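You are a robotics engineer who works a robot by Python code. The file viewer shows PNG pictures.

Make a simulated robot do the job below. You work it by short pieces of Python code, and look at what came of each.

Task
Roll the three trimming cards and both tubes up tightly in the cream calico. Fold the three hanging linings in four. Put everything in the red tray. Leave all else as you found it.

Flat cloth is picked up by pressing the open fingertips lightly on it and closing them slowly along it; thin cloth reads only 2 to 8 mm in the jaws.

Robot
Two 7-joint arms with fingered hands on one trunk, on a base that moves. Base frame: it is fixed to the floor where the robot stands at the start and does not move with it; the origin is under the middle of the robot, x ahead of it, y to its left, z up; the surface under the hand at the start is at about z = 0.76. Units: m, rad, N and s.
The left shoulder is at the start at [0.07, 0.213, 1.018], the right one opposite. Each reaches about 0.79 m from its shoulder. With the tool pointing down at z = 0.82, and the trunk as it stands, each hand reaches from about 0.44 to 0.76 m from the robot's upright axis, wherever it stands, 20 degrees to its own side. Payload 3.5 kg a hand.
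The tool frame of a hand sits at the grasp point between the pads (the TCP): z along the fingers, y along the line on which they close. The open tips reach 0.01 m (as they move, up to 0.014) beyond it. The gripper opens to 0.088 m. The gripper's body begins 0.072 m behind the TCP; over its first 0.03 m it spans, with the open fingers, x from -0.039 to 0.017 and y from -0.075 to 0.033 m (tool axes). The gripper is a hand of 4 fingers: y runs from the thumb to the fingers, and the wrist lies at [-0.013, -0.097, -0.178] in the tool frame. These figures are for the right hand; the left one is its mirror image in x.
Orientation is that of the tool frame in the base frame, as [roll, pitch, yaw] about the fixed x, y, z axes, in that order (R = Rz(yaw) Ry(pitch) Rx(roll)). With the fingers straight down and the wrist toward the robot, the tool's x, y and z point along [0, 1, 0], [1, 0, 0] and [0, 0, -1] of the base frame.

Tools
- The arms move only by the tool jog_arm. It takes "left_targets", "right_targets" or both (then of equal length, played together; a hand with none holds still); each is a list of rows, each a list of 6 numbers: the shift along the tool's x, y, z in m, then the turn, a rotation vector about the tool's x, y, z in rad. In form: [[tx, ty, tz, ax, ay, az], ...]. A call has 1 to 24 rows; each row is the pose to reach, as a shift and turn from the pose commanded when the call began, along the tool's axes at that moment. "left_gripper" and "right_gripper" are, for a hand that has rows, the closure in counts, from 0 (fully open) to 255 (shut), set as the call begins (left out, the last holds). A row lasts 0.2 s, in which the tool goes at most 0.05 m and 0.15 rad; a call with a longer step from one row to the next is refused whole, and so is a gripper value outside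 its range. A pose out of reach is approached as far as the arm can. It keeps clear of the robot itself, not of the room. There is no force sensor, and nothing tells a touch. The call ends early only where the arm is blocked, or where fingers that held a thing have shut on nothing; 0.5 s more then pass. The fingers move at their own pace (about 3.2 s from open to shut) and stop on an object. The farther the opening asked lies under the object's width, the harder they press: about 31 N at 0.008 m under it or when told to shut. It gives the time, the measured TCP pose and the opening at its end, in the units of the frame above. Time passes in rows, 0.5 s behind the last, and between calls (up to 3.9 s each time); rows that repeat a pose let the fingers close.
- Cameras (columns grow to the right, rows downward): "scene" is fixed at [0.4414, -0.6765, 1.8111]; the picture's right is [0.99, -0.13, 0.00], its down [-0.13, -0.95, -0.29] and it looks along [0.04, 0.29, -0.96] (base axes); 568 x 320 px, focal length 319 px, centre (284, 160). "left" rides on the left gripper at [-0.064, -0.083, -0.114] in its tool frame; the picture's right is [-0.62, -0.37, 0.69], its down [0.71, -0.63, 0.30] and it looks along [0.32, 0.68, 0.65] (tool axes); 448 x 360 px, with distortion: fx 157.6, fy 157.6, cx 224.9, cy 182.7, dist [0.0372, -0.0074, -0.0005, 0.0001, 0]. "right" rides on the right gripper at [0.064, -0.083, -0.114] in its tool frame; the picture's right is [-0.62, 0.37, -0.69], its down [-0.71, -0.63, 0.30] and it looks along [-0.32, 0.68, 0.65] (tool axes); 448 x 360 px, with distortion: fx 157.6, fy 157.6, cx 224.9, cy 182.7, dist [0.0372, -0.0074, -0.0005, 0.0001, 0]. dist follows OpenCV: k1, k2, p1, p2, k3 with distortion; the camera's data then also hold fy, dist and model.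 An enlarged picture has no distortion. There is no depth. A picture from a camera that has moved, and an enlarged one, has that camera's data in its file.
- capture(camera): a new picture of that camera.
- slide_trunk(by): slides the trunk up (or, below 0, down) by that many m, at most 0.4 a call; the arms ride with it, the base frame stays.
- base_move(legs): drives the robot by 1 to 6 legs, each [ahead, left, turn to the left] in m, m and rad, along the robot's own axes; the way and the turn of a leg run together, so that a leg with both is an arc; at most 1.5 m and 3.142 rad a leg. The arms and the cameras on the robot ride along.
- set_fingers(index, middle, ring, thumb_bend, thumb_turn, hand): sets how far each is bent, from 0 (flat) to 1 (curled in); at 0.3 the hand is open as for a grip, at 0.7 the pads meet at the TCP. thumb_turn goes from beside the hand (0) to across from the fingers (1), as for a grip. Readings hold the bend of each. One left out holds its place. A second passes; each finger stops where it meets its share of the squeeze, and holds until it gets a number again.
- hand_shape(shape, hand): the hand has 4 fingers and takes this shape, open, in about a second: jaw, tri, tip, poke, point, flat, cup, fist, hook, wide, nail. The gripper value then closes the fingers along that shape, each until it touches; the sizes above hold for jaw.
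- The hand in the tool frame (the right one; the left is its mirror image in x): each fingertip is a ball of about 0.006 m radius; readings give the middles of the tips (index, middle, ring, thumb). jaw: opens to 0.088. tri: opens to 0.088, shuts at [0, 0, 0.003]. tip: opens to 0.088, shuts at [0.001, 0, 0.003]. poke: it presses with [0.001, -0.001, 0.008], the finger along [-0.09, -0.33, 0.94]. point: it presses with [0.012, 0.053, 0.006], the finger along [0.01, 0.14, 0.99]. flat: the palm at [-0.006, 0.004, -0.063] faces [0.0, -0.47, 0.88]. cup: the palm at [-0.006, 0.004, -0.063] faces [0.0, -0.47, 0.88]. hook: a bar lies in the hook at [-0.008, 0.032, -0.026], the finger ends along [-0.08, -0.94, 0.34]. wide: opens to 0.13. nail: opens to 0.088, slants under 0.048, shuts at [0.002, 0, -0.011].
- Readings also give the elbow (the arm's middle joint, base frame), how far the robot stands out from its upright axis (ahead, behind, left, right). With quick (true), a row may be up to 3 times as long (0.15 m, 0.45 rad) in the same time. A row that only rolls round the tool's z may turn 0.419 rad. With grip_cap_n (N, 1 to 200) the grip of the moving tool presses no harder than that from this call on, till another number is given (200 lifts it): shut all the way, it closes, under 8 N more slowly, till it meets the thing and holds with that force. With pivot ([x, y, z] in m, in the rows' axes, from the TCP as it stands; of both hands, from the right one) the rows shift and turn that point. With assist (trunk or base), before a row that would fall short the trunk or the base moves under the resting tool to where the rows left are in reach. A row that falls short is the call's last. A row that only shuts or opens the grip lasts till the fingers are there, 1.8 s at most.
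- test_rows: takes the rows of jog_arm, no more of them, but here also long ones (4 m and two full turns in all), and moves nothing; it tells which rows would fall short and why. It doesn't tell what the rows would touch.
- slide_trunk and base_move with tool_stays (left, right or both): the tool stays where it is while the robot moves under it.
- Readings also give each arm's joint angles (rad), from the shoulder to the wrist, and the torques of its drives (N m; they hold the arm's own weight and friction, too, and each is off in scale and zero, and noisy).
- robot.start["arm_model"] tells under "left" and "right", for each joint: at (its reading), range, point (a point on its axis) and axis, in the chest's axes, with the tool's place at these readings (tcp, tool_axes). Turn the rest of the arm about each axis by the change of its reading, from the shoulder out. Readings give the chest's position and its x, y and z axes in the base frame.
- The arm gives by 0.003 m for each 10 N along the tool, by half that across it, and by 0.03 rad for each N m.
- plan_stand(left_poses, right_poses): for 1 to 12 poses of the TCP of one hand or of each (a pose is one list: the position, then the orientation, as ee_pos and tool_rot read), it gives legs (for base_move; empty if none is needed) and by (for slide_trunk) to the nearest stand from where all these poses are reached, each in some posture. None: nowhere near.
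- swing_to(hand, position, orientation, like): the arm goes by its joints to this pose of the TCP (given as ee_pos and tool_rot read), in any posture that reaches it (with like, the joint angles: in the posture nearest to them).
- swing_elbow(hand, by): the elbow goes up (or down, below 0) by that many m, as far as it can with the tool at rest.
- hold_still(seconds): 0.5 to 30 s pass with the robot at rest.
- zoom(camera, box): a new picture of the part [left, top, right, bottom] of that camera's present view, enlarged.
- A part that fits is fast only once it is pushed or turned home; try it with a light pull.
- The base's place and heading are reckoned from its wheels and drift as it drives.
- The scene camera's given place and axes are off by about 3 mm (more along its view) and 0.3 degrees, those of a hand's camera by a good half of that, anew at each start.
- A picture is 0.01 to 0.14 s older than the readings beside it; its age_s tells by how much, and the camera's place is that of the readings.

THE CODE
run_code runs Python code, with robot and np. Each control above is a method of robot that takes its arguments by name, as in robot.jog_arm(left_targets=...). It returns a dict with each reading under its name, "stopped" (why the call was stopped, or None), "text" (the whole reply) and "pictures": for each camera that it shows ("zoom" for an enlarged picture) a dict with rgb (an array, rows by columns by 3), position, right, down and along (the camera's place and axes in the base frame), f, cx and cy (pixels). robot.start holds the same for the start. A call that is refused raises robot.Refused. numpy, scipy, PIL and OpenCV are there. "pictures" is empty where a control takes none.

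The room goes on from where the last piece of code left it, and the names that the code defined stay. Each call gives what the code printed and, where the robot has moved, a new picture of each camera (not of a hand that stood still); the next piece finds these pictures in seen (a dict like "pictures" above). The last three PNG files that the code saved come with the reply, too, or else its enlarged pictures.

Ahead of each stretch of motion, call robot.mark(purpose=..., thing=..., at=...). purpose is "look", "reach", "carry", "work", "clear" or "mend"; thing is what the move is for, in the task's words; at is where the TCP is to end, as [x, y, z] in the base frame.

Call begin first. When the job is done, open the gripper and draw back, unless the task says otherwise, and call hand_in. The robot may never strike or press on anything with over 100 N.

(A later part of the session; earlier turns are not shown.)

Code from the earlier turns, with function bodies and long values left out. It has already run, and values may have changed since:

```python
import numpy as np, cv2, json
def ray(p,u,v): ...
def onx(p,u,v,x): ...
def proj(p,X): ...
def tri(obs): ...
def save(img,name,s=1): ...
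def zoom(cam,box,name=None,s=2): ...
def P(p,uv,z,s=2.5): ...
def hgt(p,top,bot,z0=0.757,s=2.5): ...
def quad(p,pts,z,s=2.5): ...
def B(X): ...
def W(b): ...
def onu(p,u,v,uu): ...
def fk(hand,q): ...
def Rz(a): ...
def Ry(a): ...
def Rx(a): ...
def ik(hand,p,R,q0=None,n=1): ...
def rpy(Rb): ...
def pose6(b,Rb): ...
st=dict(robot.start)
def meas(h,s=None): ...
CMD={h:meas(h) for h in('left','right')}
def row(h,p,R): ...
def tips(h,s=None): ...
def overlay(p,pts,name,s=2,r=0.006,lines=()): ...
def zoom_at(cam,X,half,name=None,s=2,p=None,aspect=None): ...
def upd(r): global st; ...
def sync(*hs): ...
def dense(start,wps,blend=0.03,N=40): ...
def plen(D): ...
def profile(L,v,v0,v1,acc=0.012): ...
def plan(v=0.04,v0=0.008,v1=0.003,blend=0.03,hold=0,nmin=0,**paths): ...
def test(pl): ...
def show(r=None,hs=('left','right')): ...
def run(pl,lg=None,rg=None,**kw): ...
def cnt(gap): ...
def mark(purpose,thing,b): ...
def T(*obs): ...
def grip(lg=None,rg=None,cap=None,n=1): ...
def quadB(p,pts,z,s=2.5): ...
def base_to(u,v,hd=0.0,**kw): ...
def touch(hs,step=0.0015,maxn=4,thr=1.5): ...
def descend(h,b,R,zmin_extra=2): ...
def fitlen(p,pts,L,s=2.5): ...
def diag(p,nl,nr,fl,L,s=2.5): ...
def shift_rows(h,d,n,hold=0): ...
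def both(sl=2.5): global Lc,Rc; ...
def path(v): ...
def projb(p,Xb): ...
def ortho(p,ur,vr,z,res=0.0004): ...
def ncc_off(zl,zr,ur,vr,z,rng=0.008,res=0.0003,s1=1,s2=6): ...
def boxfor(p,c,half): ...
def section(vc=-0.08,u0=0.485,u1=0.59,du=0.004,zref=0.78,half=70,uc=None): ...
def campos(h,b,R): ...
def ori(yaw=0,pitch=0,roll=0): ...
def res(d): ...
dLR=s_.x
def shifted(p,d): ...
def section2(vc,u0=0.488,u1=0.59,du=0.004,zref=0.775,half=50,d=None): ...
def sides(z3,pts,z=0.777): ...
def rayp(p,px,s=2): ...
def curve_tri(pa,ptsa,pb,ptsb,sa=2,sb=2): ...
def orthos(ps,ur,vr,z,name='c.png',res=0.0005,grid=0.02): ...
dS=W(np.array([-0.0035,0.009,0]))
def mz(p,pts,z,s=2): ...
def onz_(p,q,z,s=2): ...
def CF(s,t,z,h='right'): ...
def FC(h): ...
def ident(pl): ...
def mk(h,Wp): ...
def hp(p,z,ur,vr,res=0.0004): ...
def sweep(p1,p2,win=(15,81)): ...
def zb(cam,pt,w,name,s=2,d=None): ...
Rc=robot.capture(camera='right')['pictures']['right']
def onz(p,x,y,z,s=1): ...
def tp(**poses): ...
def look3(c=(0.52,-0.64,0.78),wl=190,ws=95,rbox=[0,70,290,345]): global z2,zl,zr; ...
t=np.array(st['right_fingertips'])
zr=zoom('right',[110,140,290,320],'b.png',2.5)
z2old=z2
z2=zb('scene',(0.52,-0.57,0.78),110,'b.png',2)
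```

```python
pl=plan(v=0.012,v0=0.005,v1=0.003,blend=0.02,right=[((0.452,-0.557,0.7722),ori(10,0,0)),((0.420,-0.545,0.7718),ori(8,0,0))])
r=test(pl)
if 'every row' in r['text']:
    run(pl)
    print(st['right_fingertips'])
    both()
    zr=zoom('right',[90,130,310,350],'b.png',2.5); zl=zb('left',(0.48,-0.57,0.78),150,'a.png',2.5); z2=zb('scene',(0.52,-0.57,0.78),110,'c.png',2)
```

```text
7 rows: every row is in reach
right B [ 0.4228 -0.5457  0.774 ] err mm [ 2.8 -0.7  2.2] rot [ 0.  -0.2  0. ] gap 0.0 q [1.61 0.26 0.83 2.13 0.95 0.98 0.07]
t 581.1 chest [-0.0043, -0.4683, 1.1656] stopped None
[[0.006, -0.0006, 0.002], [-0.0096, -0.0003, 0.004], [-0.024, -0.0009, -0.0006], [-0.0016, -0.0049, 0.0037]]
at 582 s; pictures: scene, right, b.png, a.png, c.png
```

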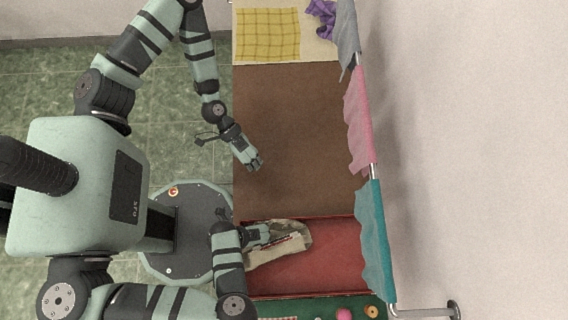

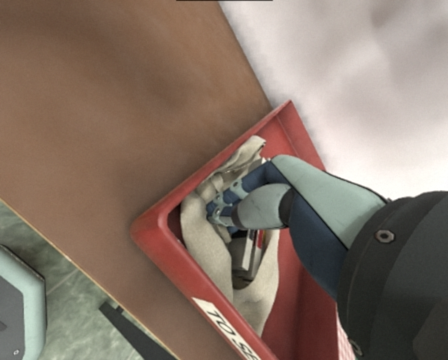

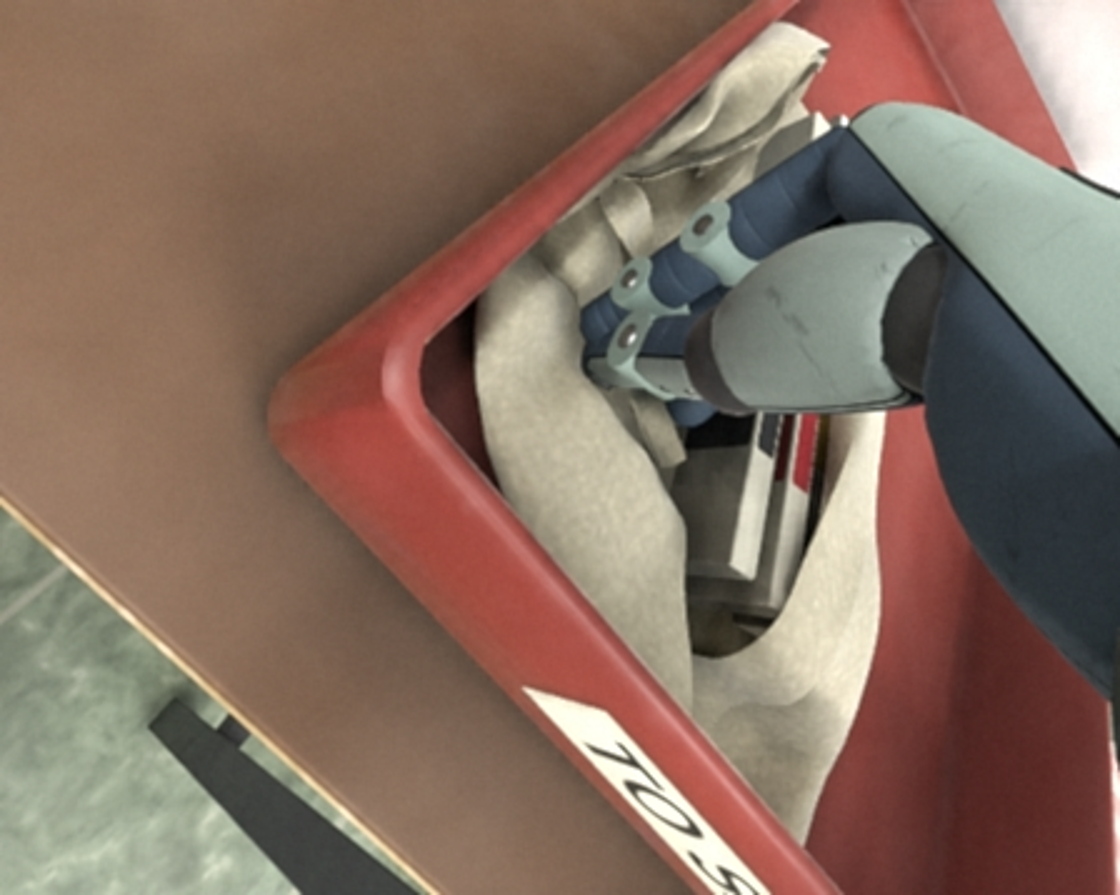

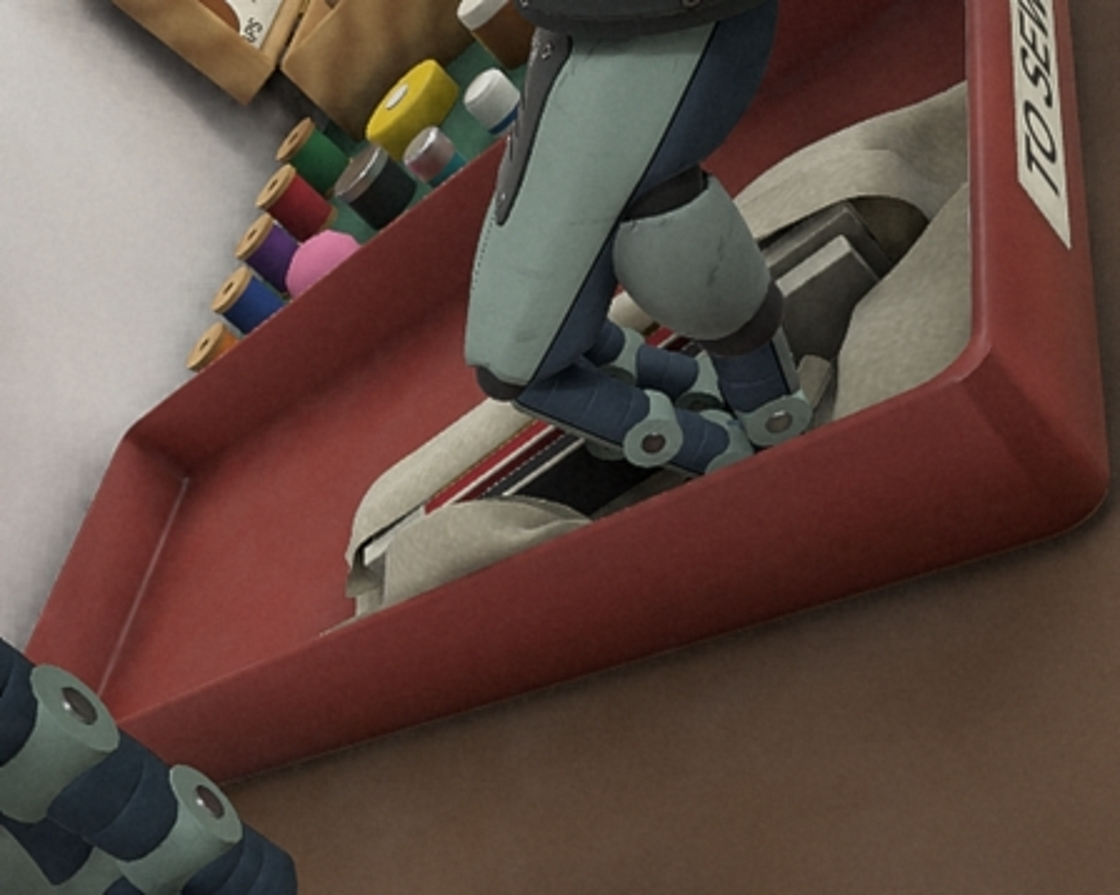

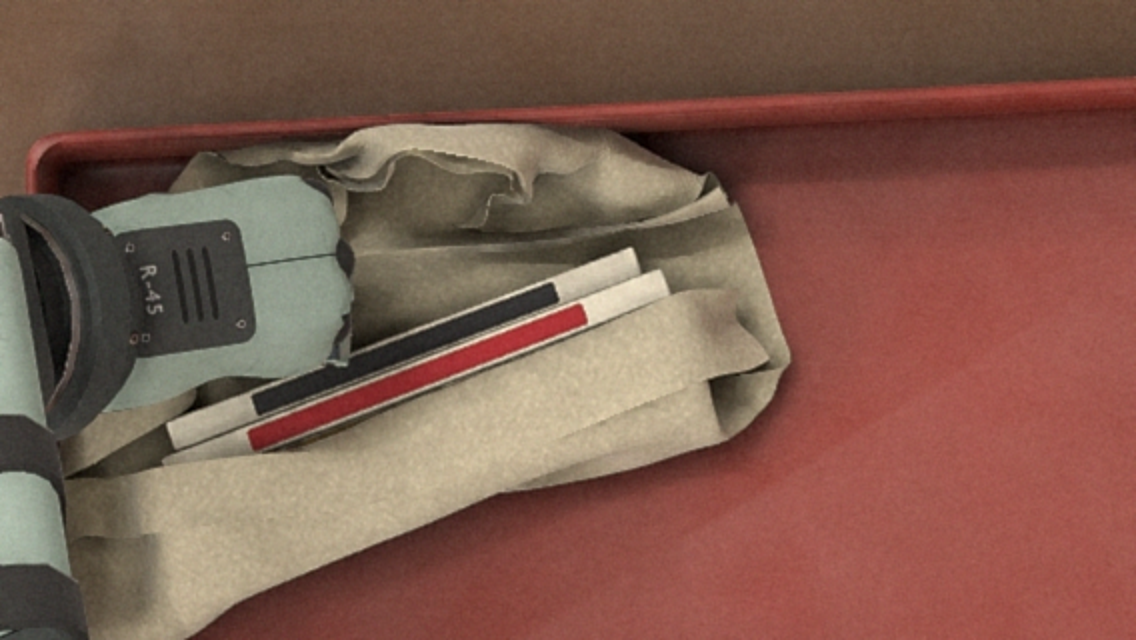

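```python
S=shifted(z2,dS)
for nm,q,z in (('black near L',(165,423),0.789),('black far L',(633,247),0.789),('red far R',(668,294),0.79),('right side 1',(500,493),0.772),('right side 2',(240,603),0.772),('right side 3',(720,442),0.772),('cuff edge',(560,437),0.797),('cuff edge2',(705,380),0.797),('fold',(500,368),0.795)):
    print(nm,onz(S,*q,z,2))
orthos([S],(0.35,0.62),(-0.70,-0.48),0.785,res=0.0003,grid=0.01)
```

```text
black near L [ 0.397 -0.592  0.789]
black far L [ 0.54  -0.547  0.789]
red far R [ 0.549 -0.562  0.79 ]
right side 1 [ 0.496 -0.617  0.772]
right side 2 [ 0.417 -0.645  0.772]
right side 3 [ 0.563 -0.605  0.772]
cuff edge [ 0.514 -0.602  0.797]
cuff edge2 [ 0.558 -0.588  0.797]
fold [ 0.497 -0.581  0.795]
at 582 s; pictures: c.png
```

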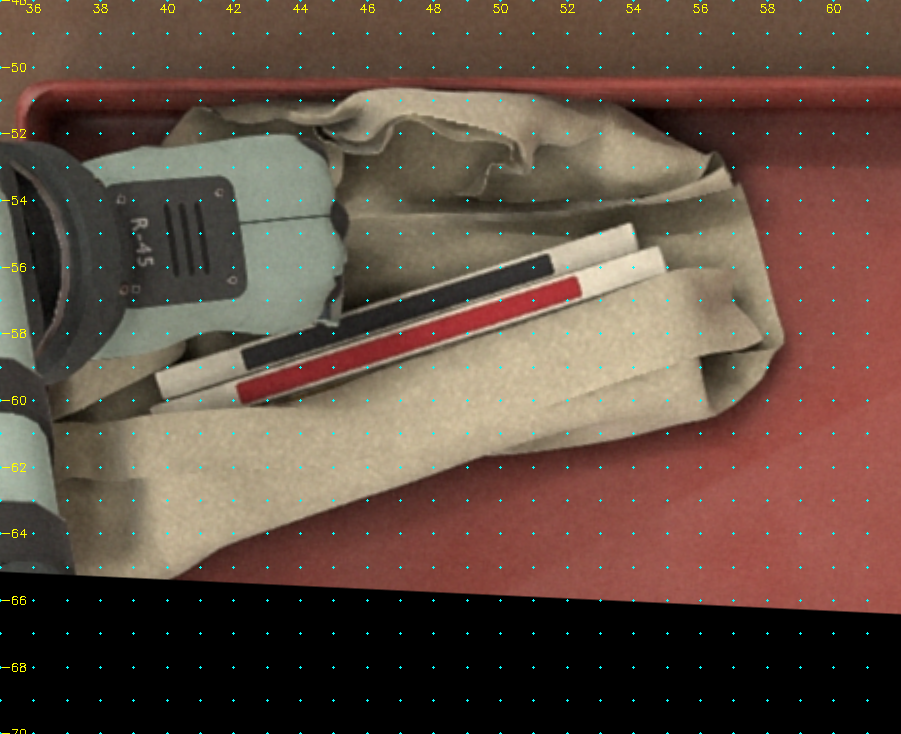

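```python
mark('mend','calico bundle: set it square in the tray',(0.498,-0.588,0.777))
pl=plan(v=0.035,v0=0.008,v1=0.003,blend=0.015,right=[((0.423,-0.546,0.825),ori(15,0,0)),((0.48,-0.58,0.845),ori(90,2,0)),((0.498,-0.588,0.815),ori(107.5,3,0))])
r=test(pl)
if 'every row' in r['text']:
    run(pl,rg=cnt(0.072))
    print(B(tips('right')))
    both()
    zr=zoom('right',[40,110,300,360],'b.png',2.5); zl=zb('left',(0.48,-0.58,0.78),150,'a.png',2.5); z2=zb('scene',(0.50,-0.58,0.78),110,'c.png',2)
```

```text
19 rows: every row is in reach
right B [ 0.4984 -0.5882  0.8144] err mm [ 0.4 -0.2 -0.6] rot [-0.2 -0.2 -0.1] gap 0.0719 q [ 1.79  0.49  0.61  1.51  0.13 -0.7  -2.13]
t 586.1 chest [-0.0037, -0.4691, 1.1638] stopped None
[[ 0.4819 -0.5499  0.8136]
 [ 0.4944 -0.5455  0.8138]
 [ 0.5079 -0.5415  0.8166]
 [ 0.512  -0.6294  0.8095]]
at 586 s; pictures: scene, right, b.png, a.png, c.png
```

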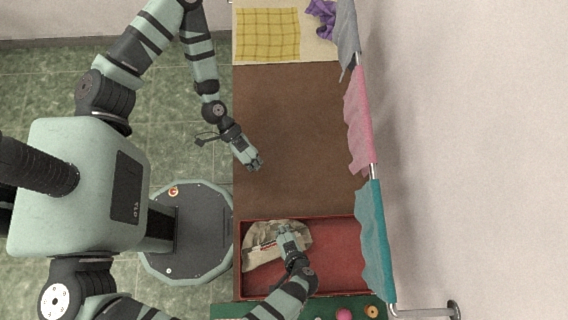

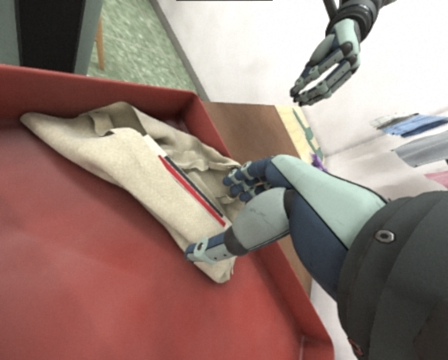

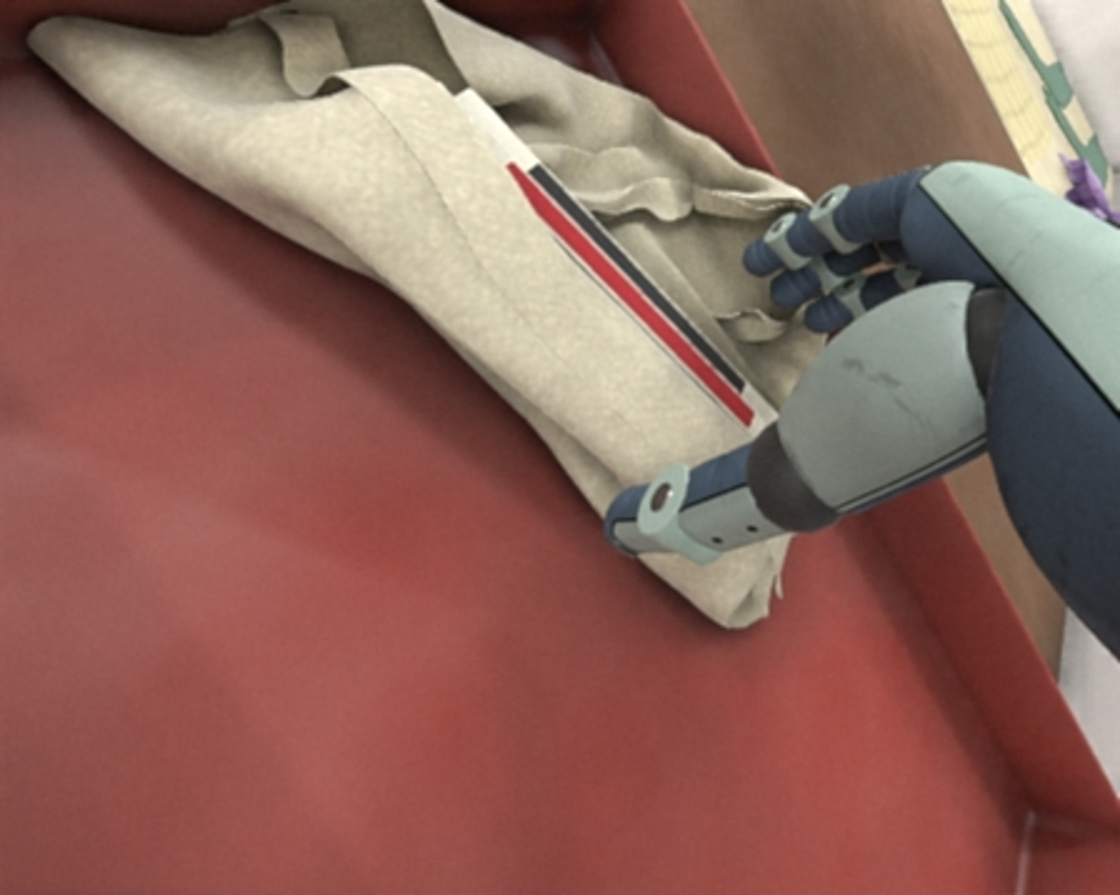

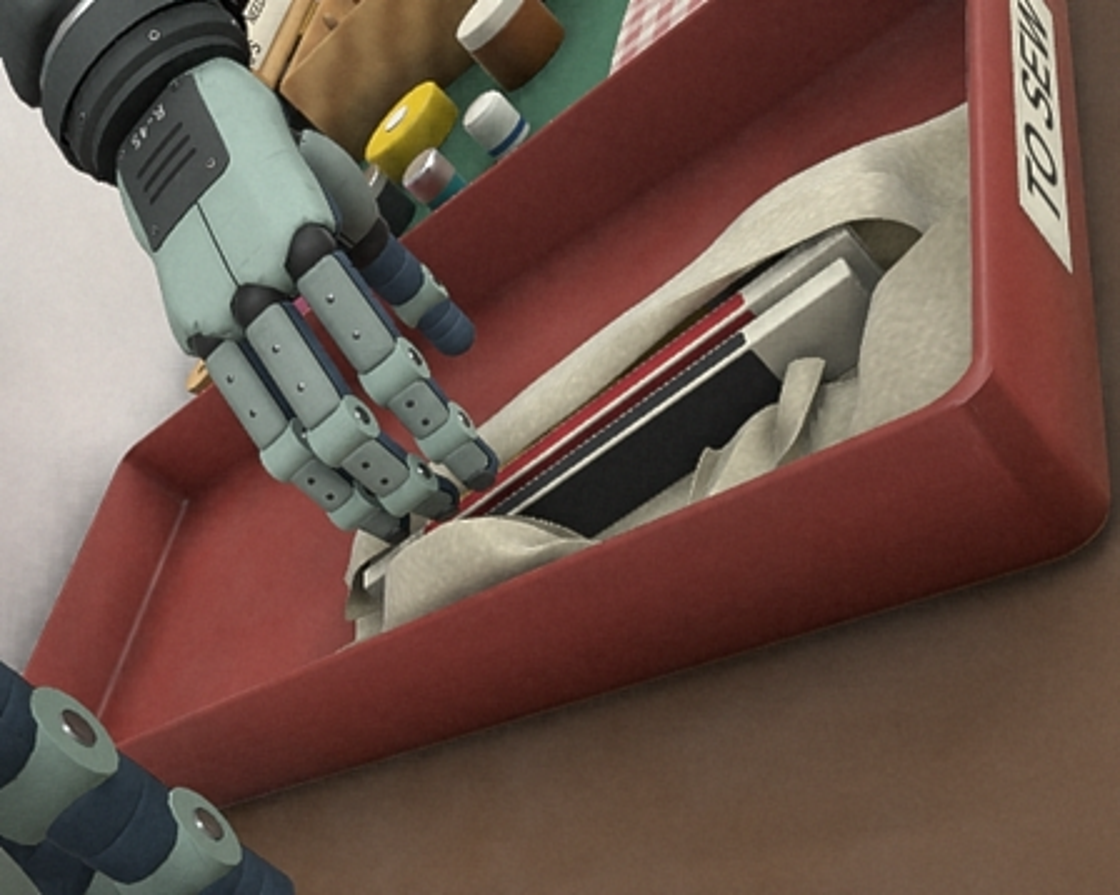

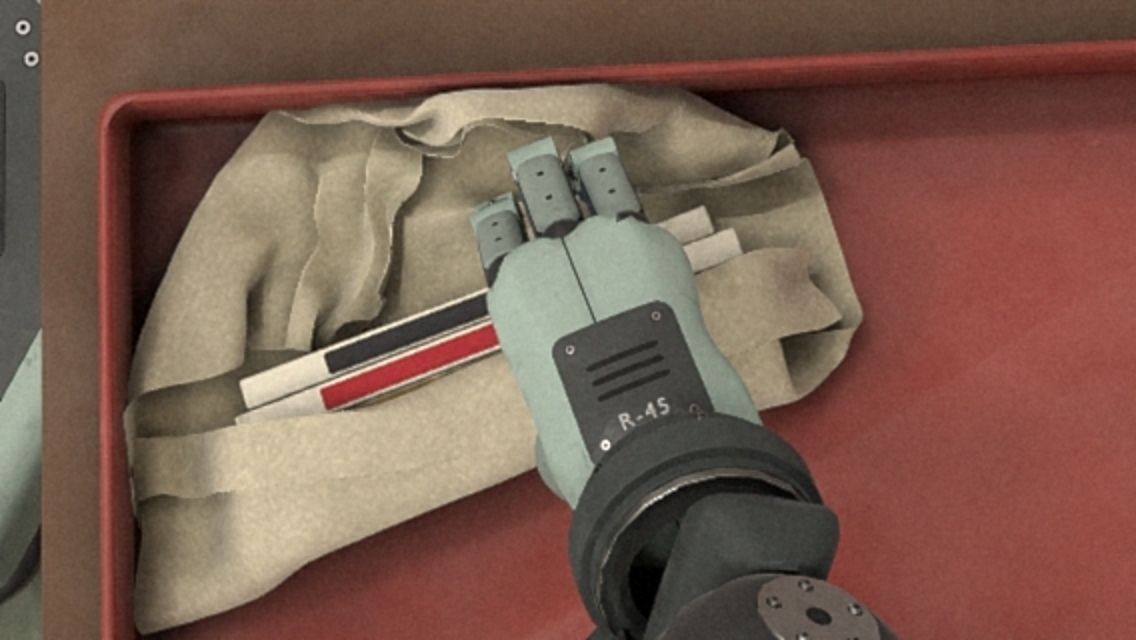

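```python
run({'right':shift_rows('right',(0,0,-0.004),2)},rg=cnt(0.062))
run(plan(v=0.012,v0=0.006,v1=0.003,right=[((0.498,-0.588,0.7775),ori(107.5,3,0))]))
grip(rg=255,cap=5,n=6)
both()
zr=zoom('right',[40,110,300,360],'b.png',2.5); zl=zb('left',(0.48,-0.58,0.78),110,'a.png',2.5)
```

```text
right B [ 0.4986 -0.5884  0.8111] err mm [ 0.6 -0.4  0.1] rot [-0.2 -0.2 -0.2] gap 0.0656 q [ 1.78  0.49  0.61  1.5   0.13 -0.7  -2.13]
t 587.0 chest [-0.0036, -0.4691, 1.1638] stopped None
right B [ 0.4987 -0.5883  0.7774] err mm [ 0.7 -0.3 -0.1] rot [-0.2 -0.2 -0.2] gap 0.0649 q [ 1.69  0.46  0.6   1.42  0.09 -0.69 -2.15]
t 588.1 chest [-0.0035, -0.469, 1.1638] stopped None
right B [ 0.4985 -0.5878  0.7772] err mm [ 0.5  0.2 -0.3] rot [-0.2 -0.2 -0.2] gap 0.0384 q [ 1.69  0.46  0.61  1.42  0.09 -0.69 -2.15]
t 594.3 chest [-0.0036, -0.469, 1.1638] stopped None
  tips [[0.0058, 0.023, 0.004], [-0.0093, 0.0234, 0.0028], [-0.0223, 0.0218, 0.0002], [-0.0006, -0.0298, 0.0032]] [0.54, 0.55, 0.56, 0.51, 1.0]
at 596 s; pictures: scene, right, b.png, a.png
```

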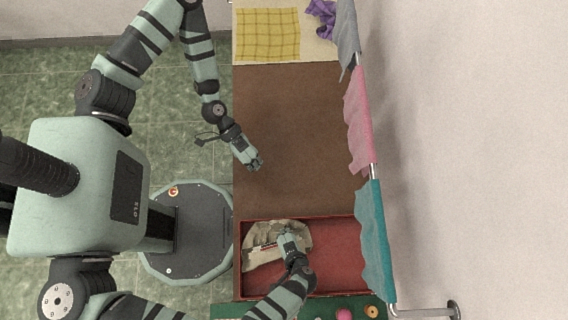

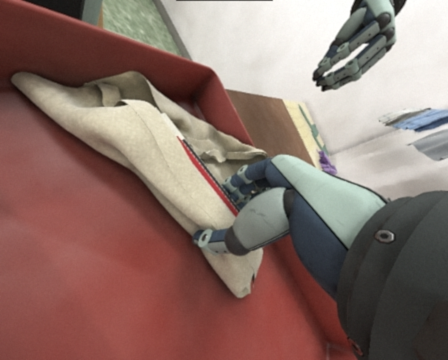

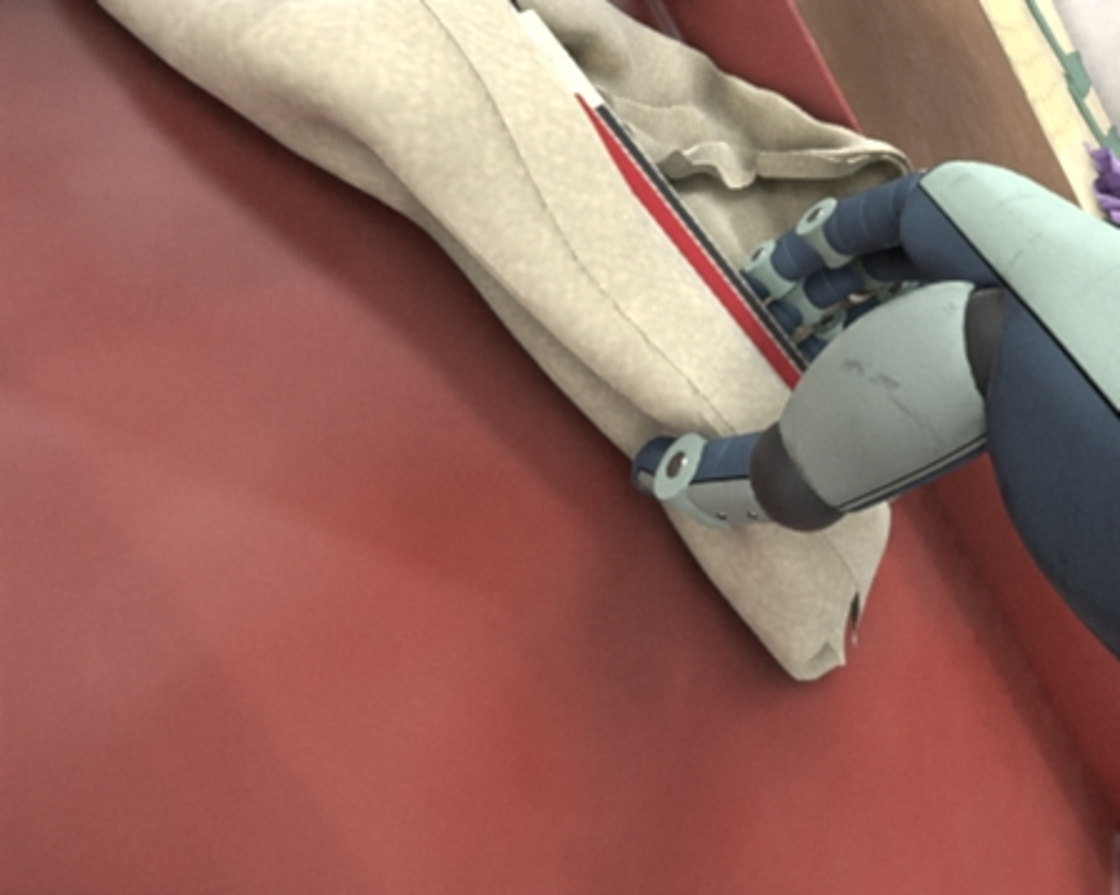

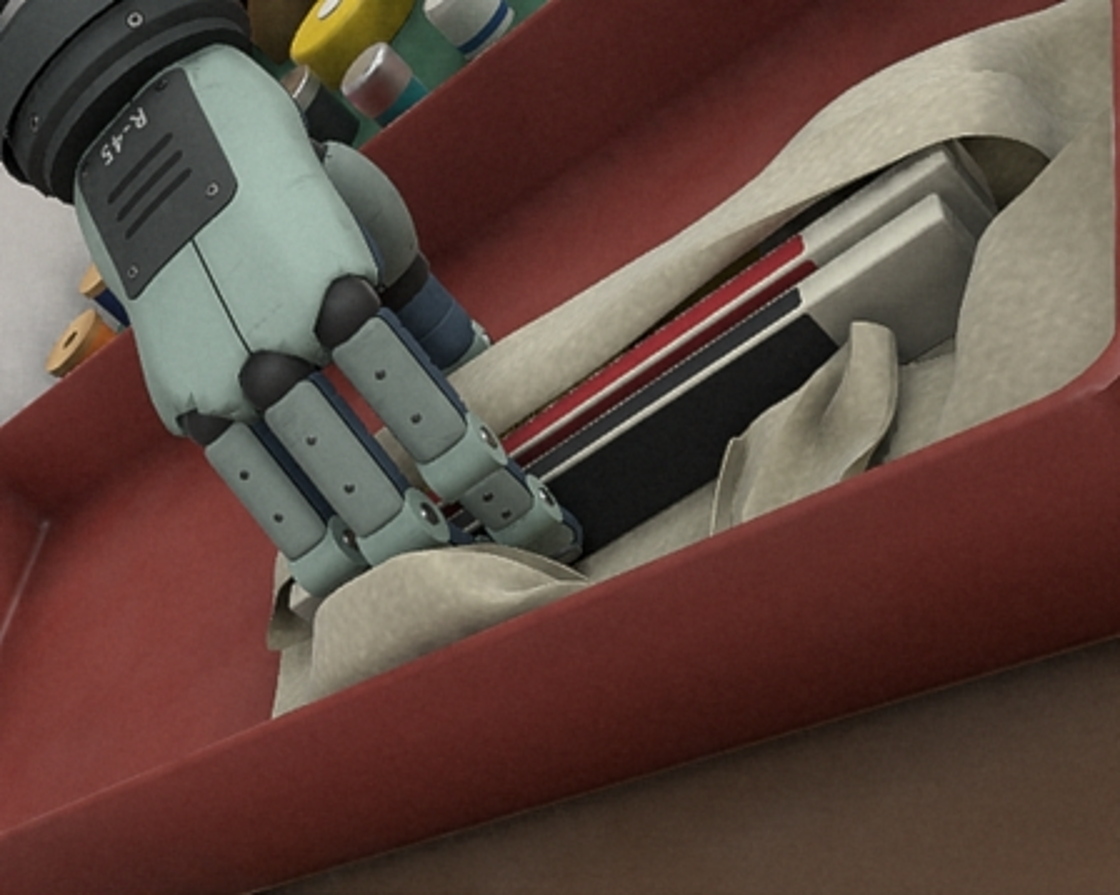

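```python
pl=plan(v=0.014,v0=0.005,v1=0.003,blend=0.02,right=[((0.545,-0.595,0.7772),ori(103,3,0)),((0.568,-0.672,0.7772),ori(90,3,0))])
r=test(pl)
if 'every row' in r['text']:
    run(pl); print(st['right_fingertips'])
    both()
    zr=zoom('right',[20,40,300,320],'b.png',2.5); zl=zb('left',(0.53,-0.60,0.78),130,'a.png',2.5); z2=zb('scene',(0.53,-0.61,0.78),110,'c.png',2)
```

```text
10 rows: every row is in reach
right B [ 0.5683 -0.6721  0.7765] err mm [ 0.3 -0.1 -0.7] rot [ 0.1 -0.2 -0.1] gap 0.0384 q [ 1.6   0.56  0.64  1.13  0.04 -0.81 -2.02]
t 602.3 chest [-0.0036, -0.4694, 1.1638] stopped None
[[0.0058, 0.023, 0.004], [-0.0093, 0.0234, 0.0028], [-0.0223, 0.0218, 0.0002], [-0.0006, -0.0298, 0.0032]]
at 604 s; pictures: scene, right, b.png, a.png, c.png
```

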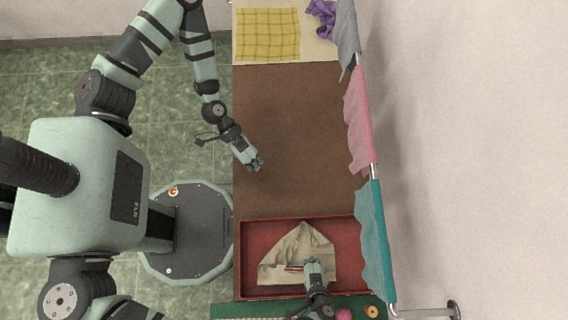

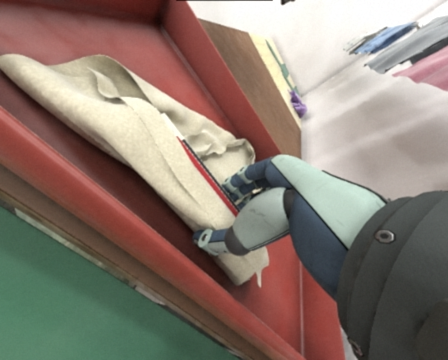

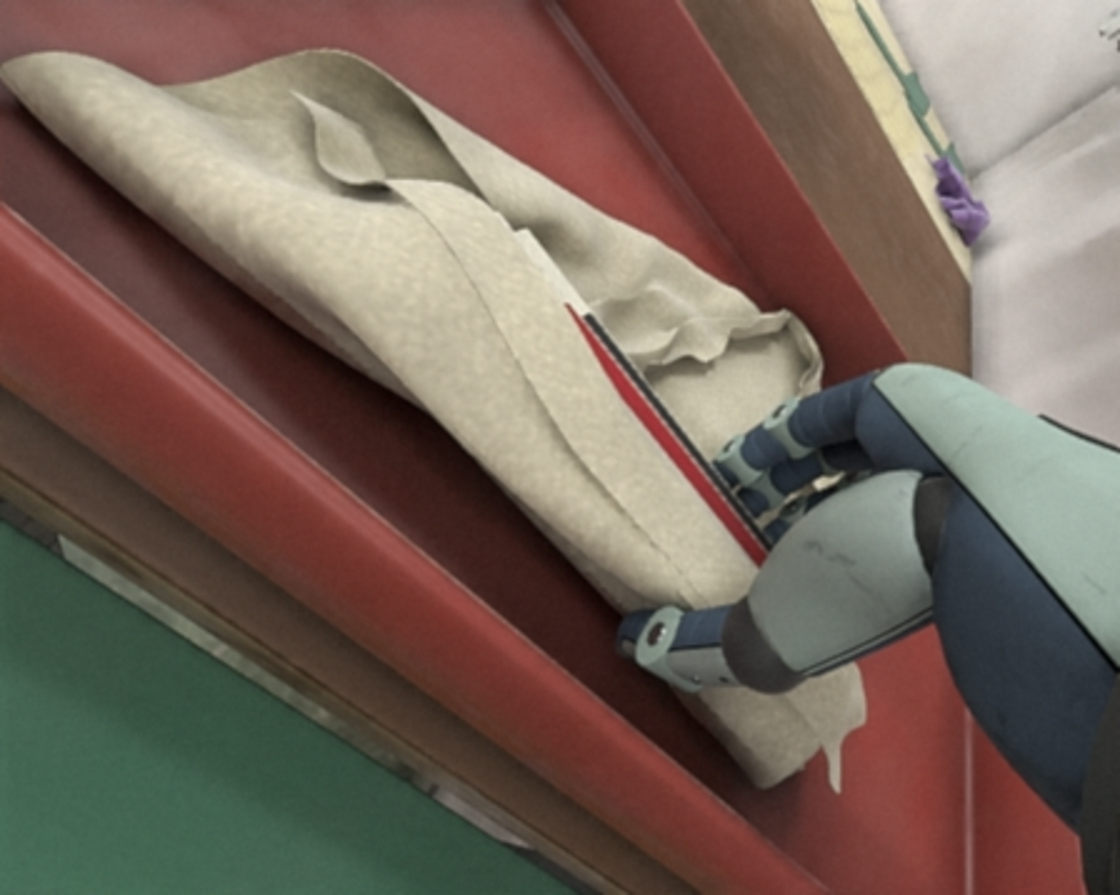

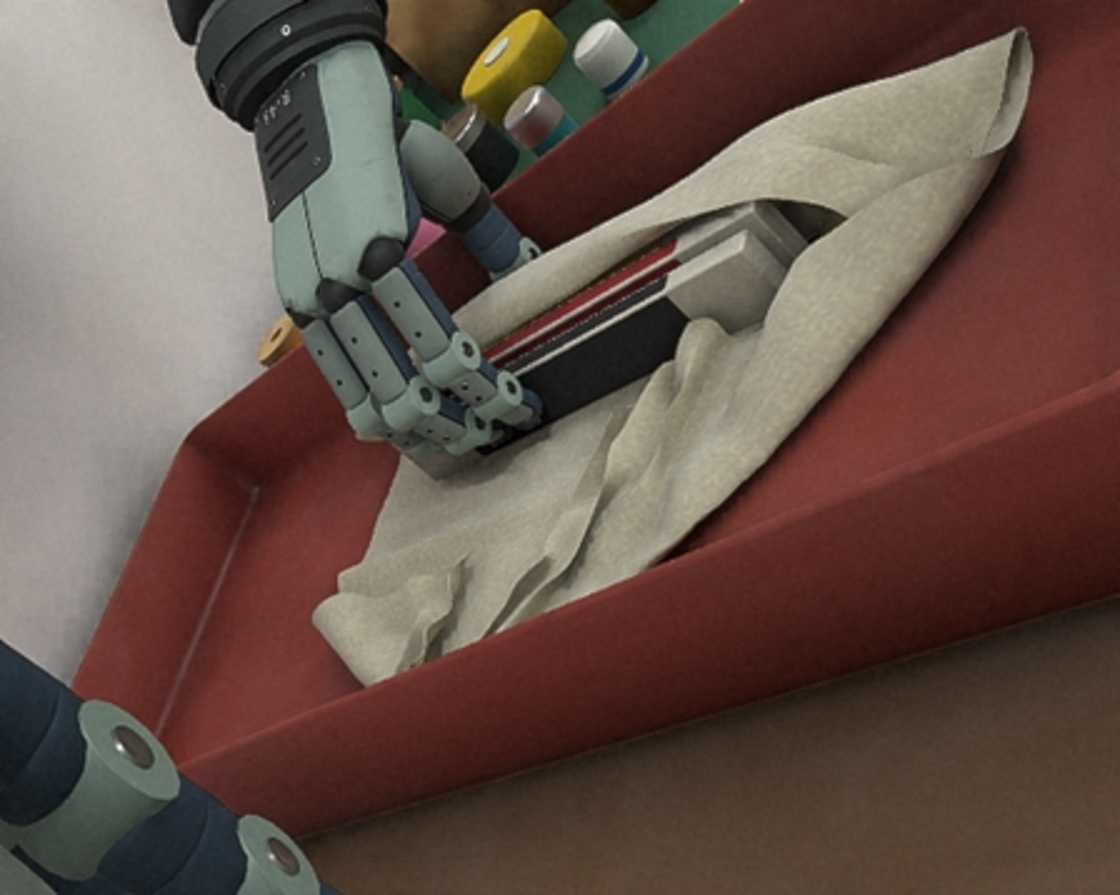

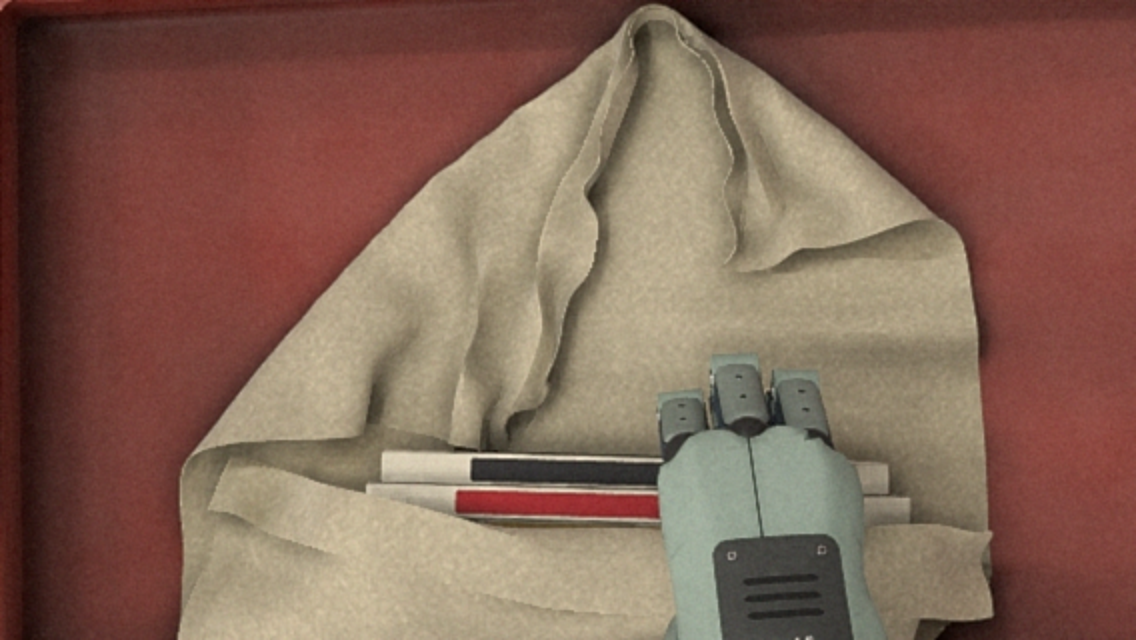

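```python
S=shifted(z2,dS)
for nm,q,z in (('pleat end',(465,440),0.778),('hem corner',(510,425),0.77),('hem mid',(545,300),0.772),('apex',(655,10),0.78),('black face',(500,453),0.789),('far corner',(735,265),0.77),('root near',(182,470),0.77),('far fold',(950,225),0.775)):
    print(nm,onz(S,*q,z,2))
mark('mend','calico: spread the near corner',(0.44,-0.535,0.772))
pl=plan(v=0.035,v0=0.008,v1=0.003,blend=0.02,left=[((0.47,-0.55,0.86),ori(-70,20,0)),((0.508,-0.620,0.815),ori(-75,22,0)),((0.510,-0.623,0.785),ori(-75,22,0))])
r=test(pl)
if 'every row' in r['text']:
    run(pl)
    print(B(tips('left'))+dLR)
    both()
    zl=zoom('left',[150,120,330,300],'a.png',2.5); zr=zb('right',(0.51,-0.63,0.78),130,'b.png',2.5)
```

```text
pleat end [ 0.496 -0.643  0.778]
hem corner [ 0.51 -0.64  0.77]
hem mid [ 0.523 -0.604  0.772]
apex [ 0.561 -0.52   0.78 ]
black face [ 0.507 -0.647  0.789]
far corner [ 0.581 -0.596  0.77 ]
root near [ 0.411 -0.648  0.77 ]
far fold [ 0.647 -0.588  0.775]
13 rows: every row is in reach
left B [ 0.5114 -0.6221  0.7844] err mm [ 1.4  0.9 -0.6] rot [ 0.3 -0.2 -0. ] gap 0.0 q [ 1.51 -0.03  0.65  1.31 -0.36  0.04 -1.39]
t 607.9 chest [-0.0028, -0.4707, 1.1643] stopped None
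[[ 0.509  -0.6314  0.7866]
 [ 0.5218 -0.6299  0.7867]
 [ 0.5369 -0.6247  0.7887]
 [ 0.5156 -0.6235  0.7857]]
at 610 s; pictures: scene, left, a.png, b.png
```

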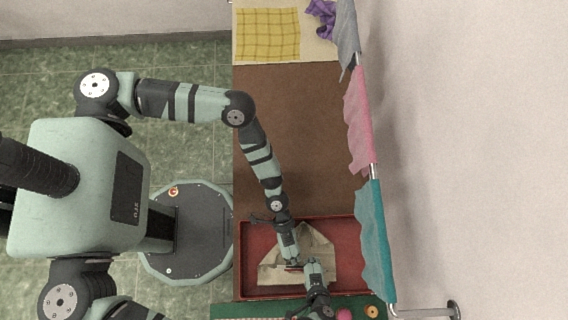

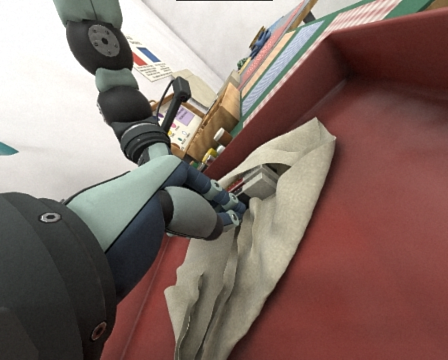

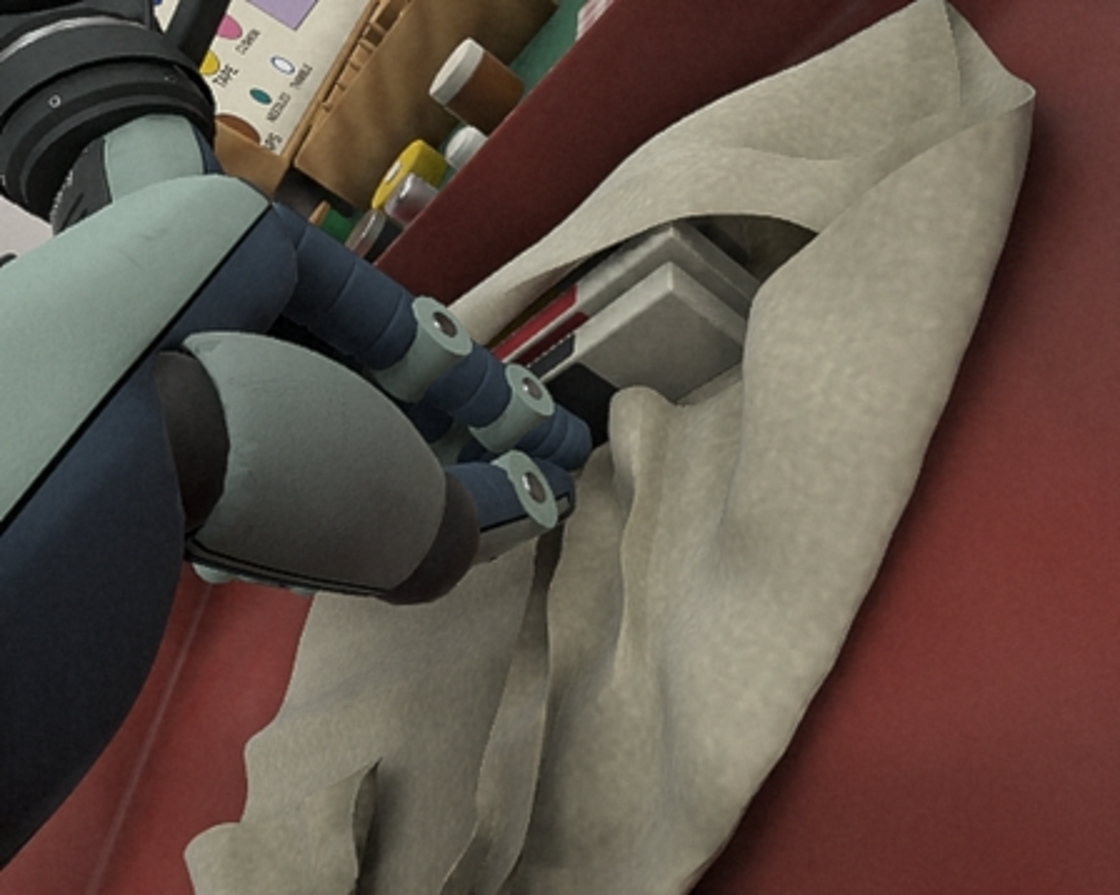

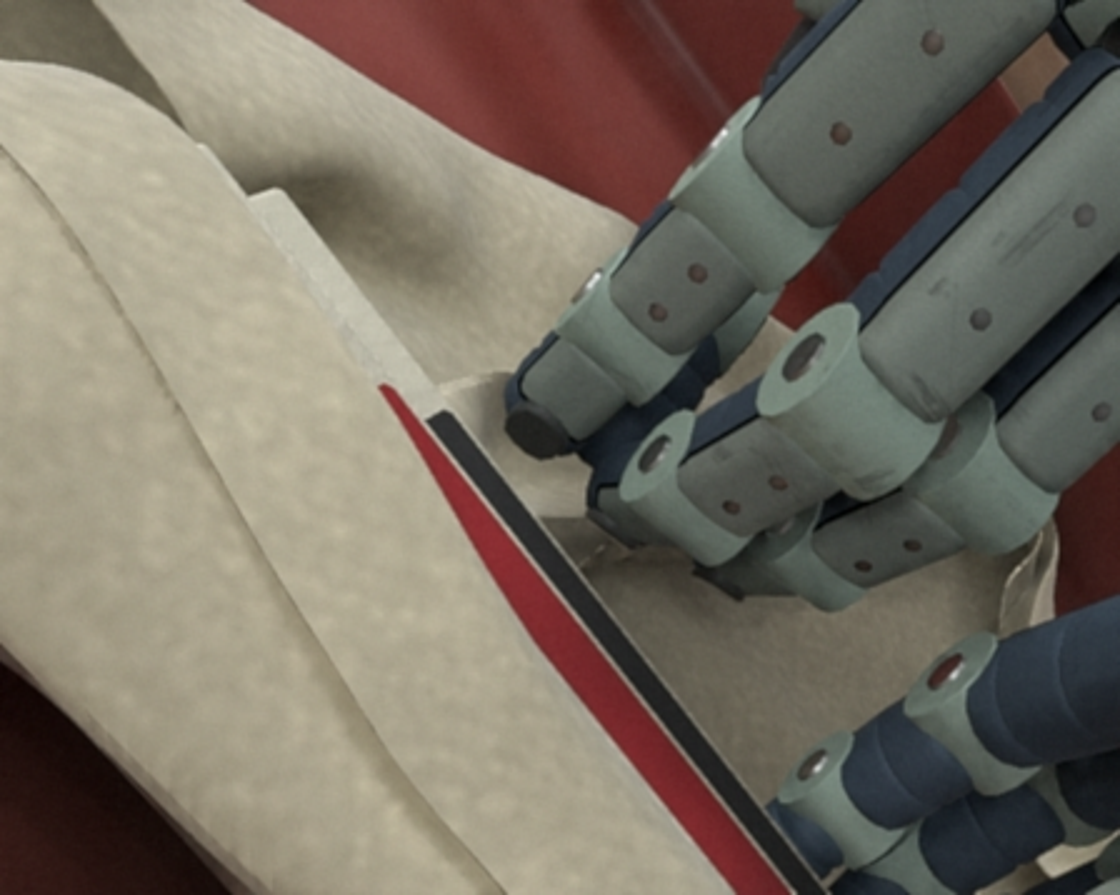

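```python
run(plan(v=0.008,v0=0.006,v1=0.002,left=[((0.503,-0.622,0.776),ori(-75,22,0))]))
touch(['left'],step=0.0012,maxn=5)
z0=B(CMD['left'][0])[2];print('z0',z0)
run(plan(v=0.010,v0=0.004,v1=0.004,left=[((0.470,-0.580,z0),ori(-75,12,0))]))
both()
zl=zoom('left',[130,90,380,340],'a.png',2.5); zr=zb('right',(0.49,-0.60,0.77),170,'b.png',2.5); z2=zb('scene',(0.53,-0.61,0.78),110,'c.png',2)
```

```text
left B [ 0.5036 -0.6214  0.7754] err mm [ 0.6  0.6 -0.6] rot [ 0.3 -0.2 -0. ] gap 0.0 q [ 1.49 -0.03  0.64  1.32 -0.37  0.06 -1.4 ]
t 612.6 chest [-0.0028, -0.4708, 1.1643] stopped None
left z 0.7743 lag 0.1 dtau [ 0.2 -0.9 -0.3 -0.5  0.  -0.1  0. ] [[-0.0053, -0.0001, 0.0016], [0.0112, 0.0033, 0.0052], [0.0233, -0.0008, 0.0009], [0.0024, 0.0005, 0.0018]]
left z 0.7736 lag 0.6 dtau [ 0.3 -0.8 -0.2 -0.1  0.  -0.1  0.1] [[-0.0062, -0.0013, 0.0028], [0.0096, 0.003, 0.0052], [0.0233, -0.0008, 0.0009], [0.0024, 0.0005, 0.0018]]
left z 0.7722 lag 0.4 dtau [ 0.  -0.6  0.2 -0.3  0.1 -0.1  0.1] [[-0.0067, 0.0003, 0.0023], [0.0096, 0.003, 0.0052], [0.0233, -0.0008, 0.0009], [0.0029, 0.0014, 0.0023]]
left z 0.7713 lag 0.7 dtau [ 0.  -0.8 -0.4 -0.3 -0.  -0.2  0. ] [[-0.0067, 0.0003, 0.0023], [0.0096, 0.003, 0.0052], [0.0233, -0.0008, 0.0009], [0.0029, 0.0014, 0.0023]]
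left z 0.7707 lag 1.3 dtau [-0.4 -0.5 -0.7 -0.1  0.2 -0.1  0. ] [[-0.0067, 0.0003, 0.0023], [0.0096, 0.003, 0.0052], [0.0233, -0.0008, 0.0009], [0.0029, 0.0014, 0.0023]]
z0 0.7700000000000001
left B [ 0.4709 -0.5798  0.7718] err mm [0.9 0.2 1.8] rot [-0.  -0.1  0.1] gap 0.0 q [ 1.62  0.01  0.61  1.56 -0.22  0.14 -1.37]
t 616.7 chest [-0.0033, -0.4706, 1.164] stopped None
at 619 s; pictures: scene, left, a.png, b.png, c.png
```

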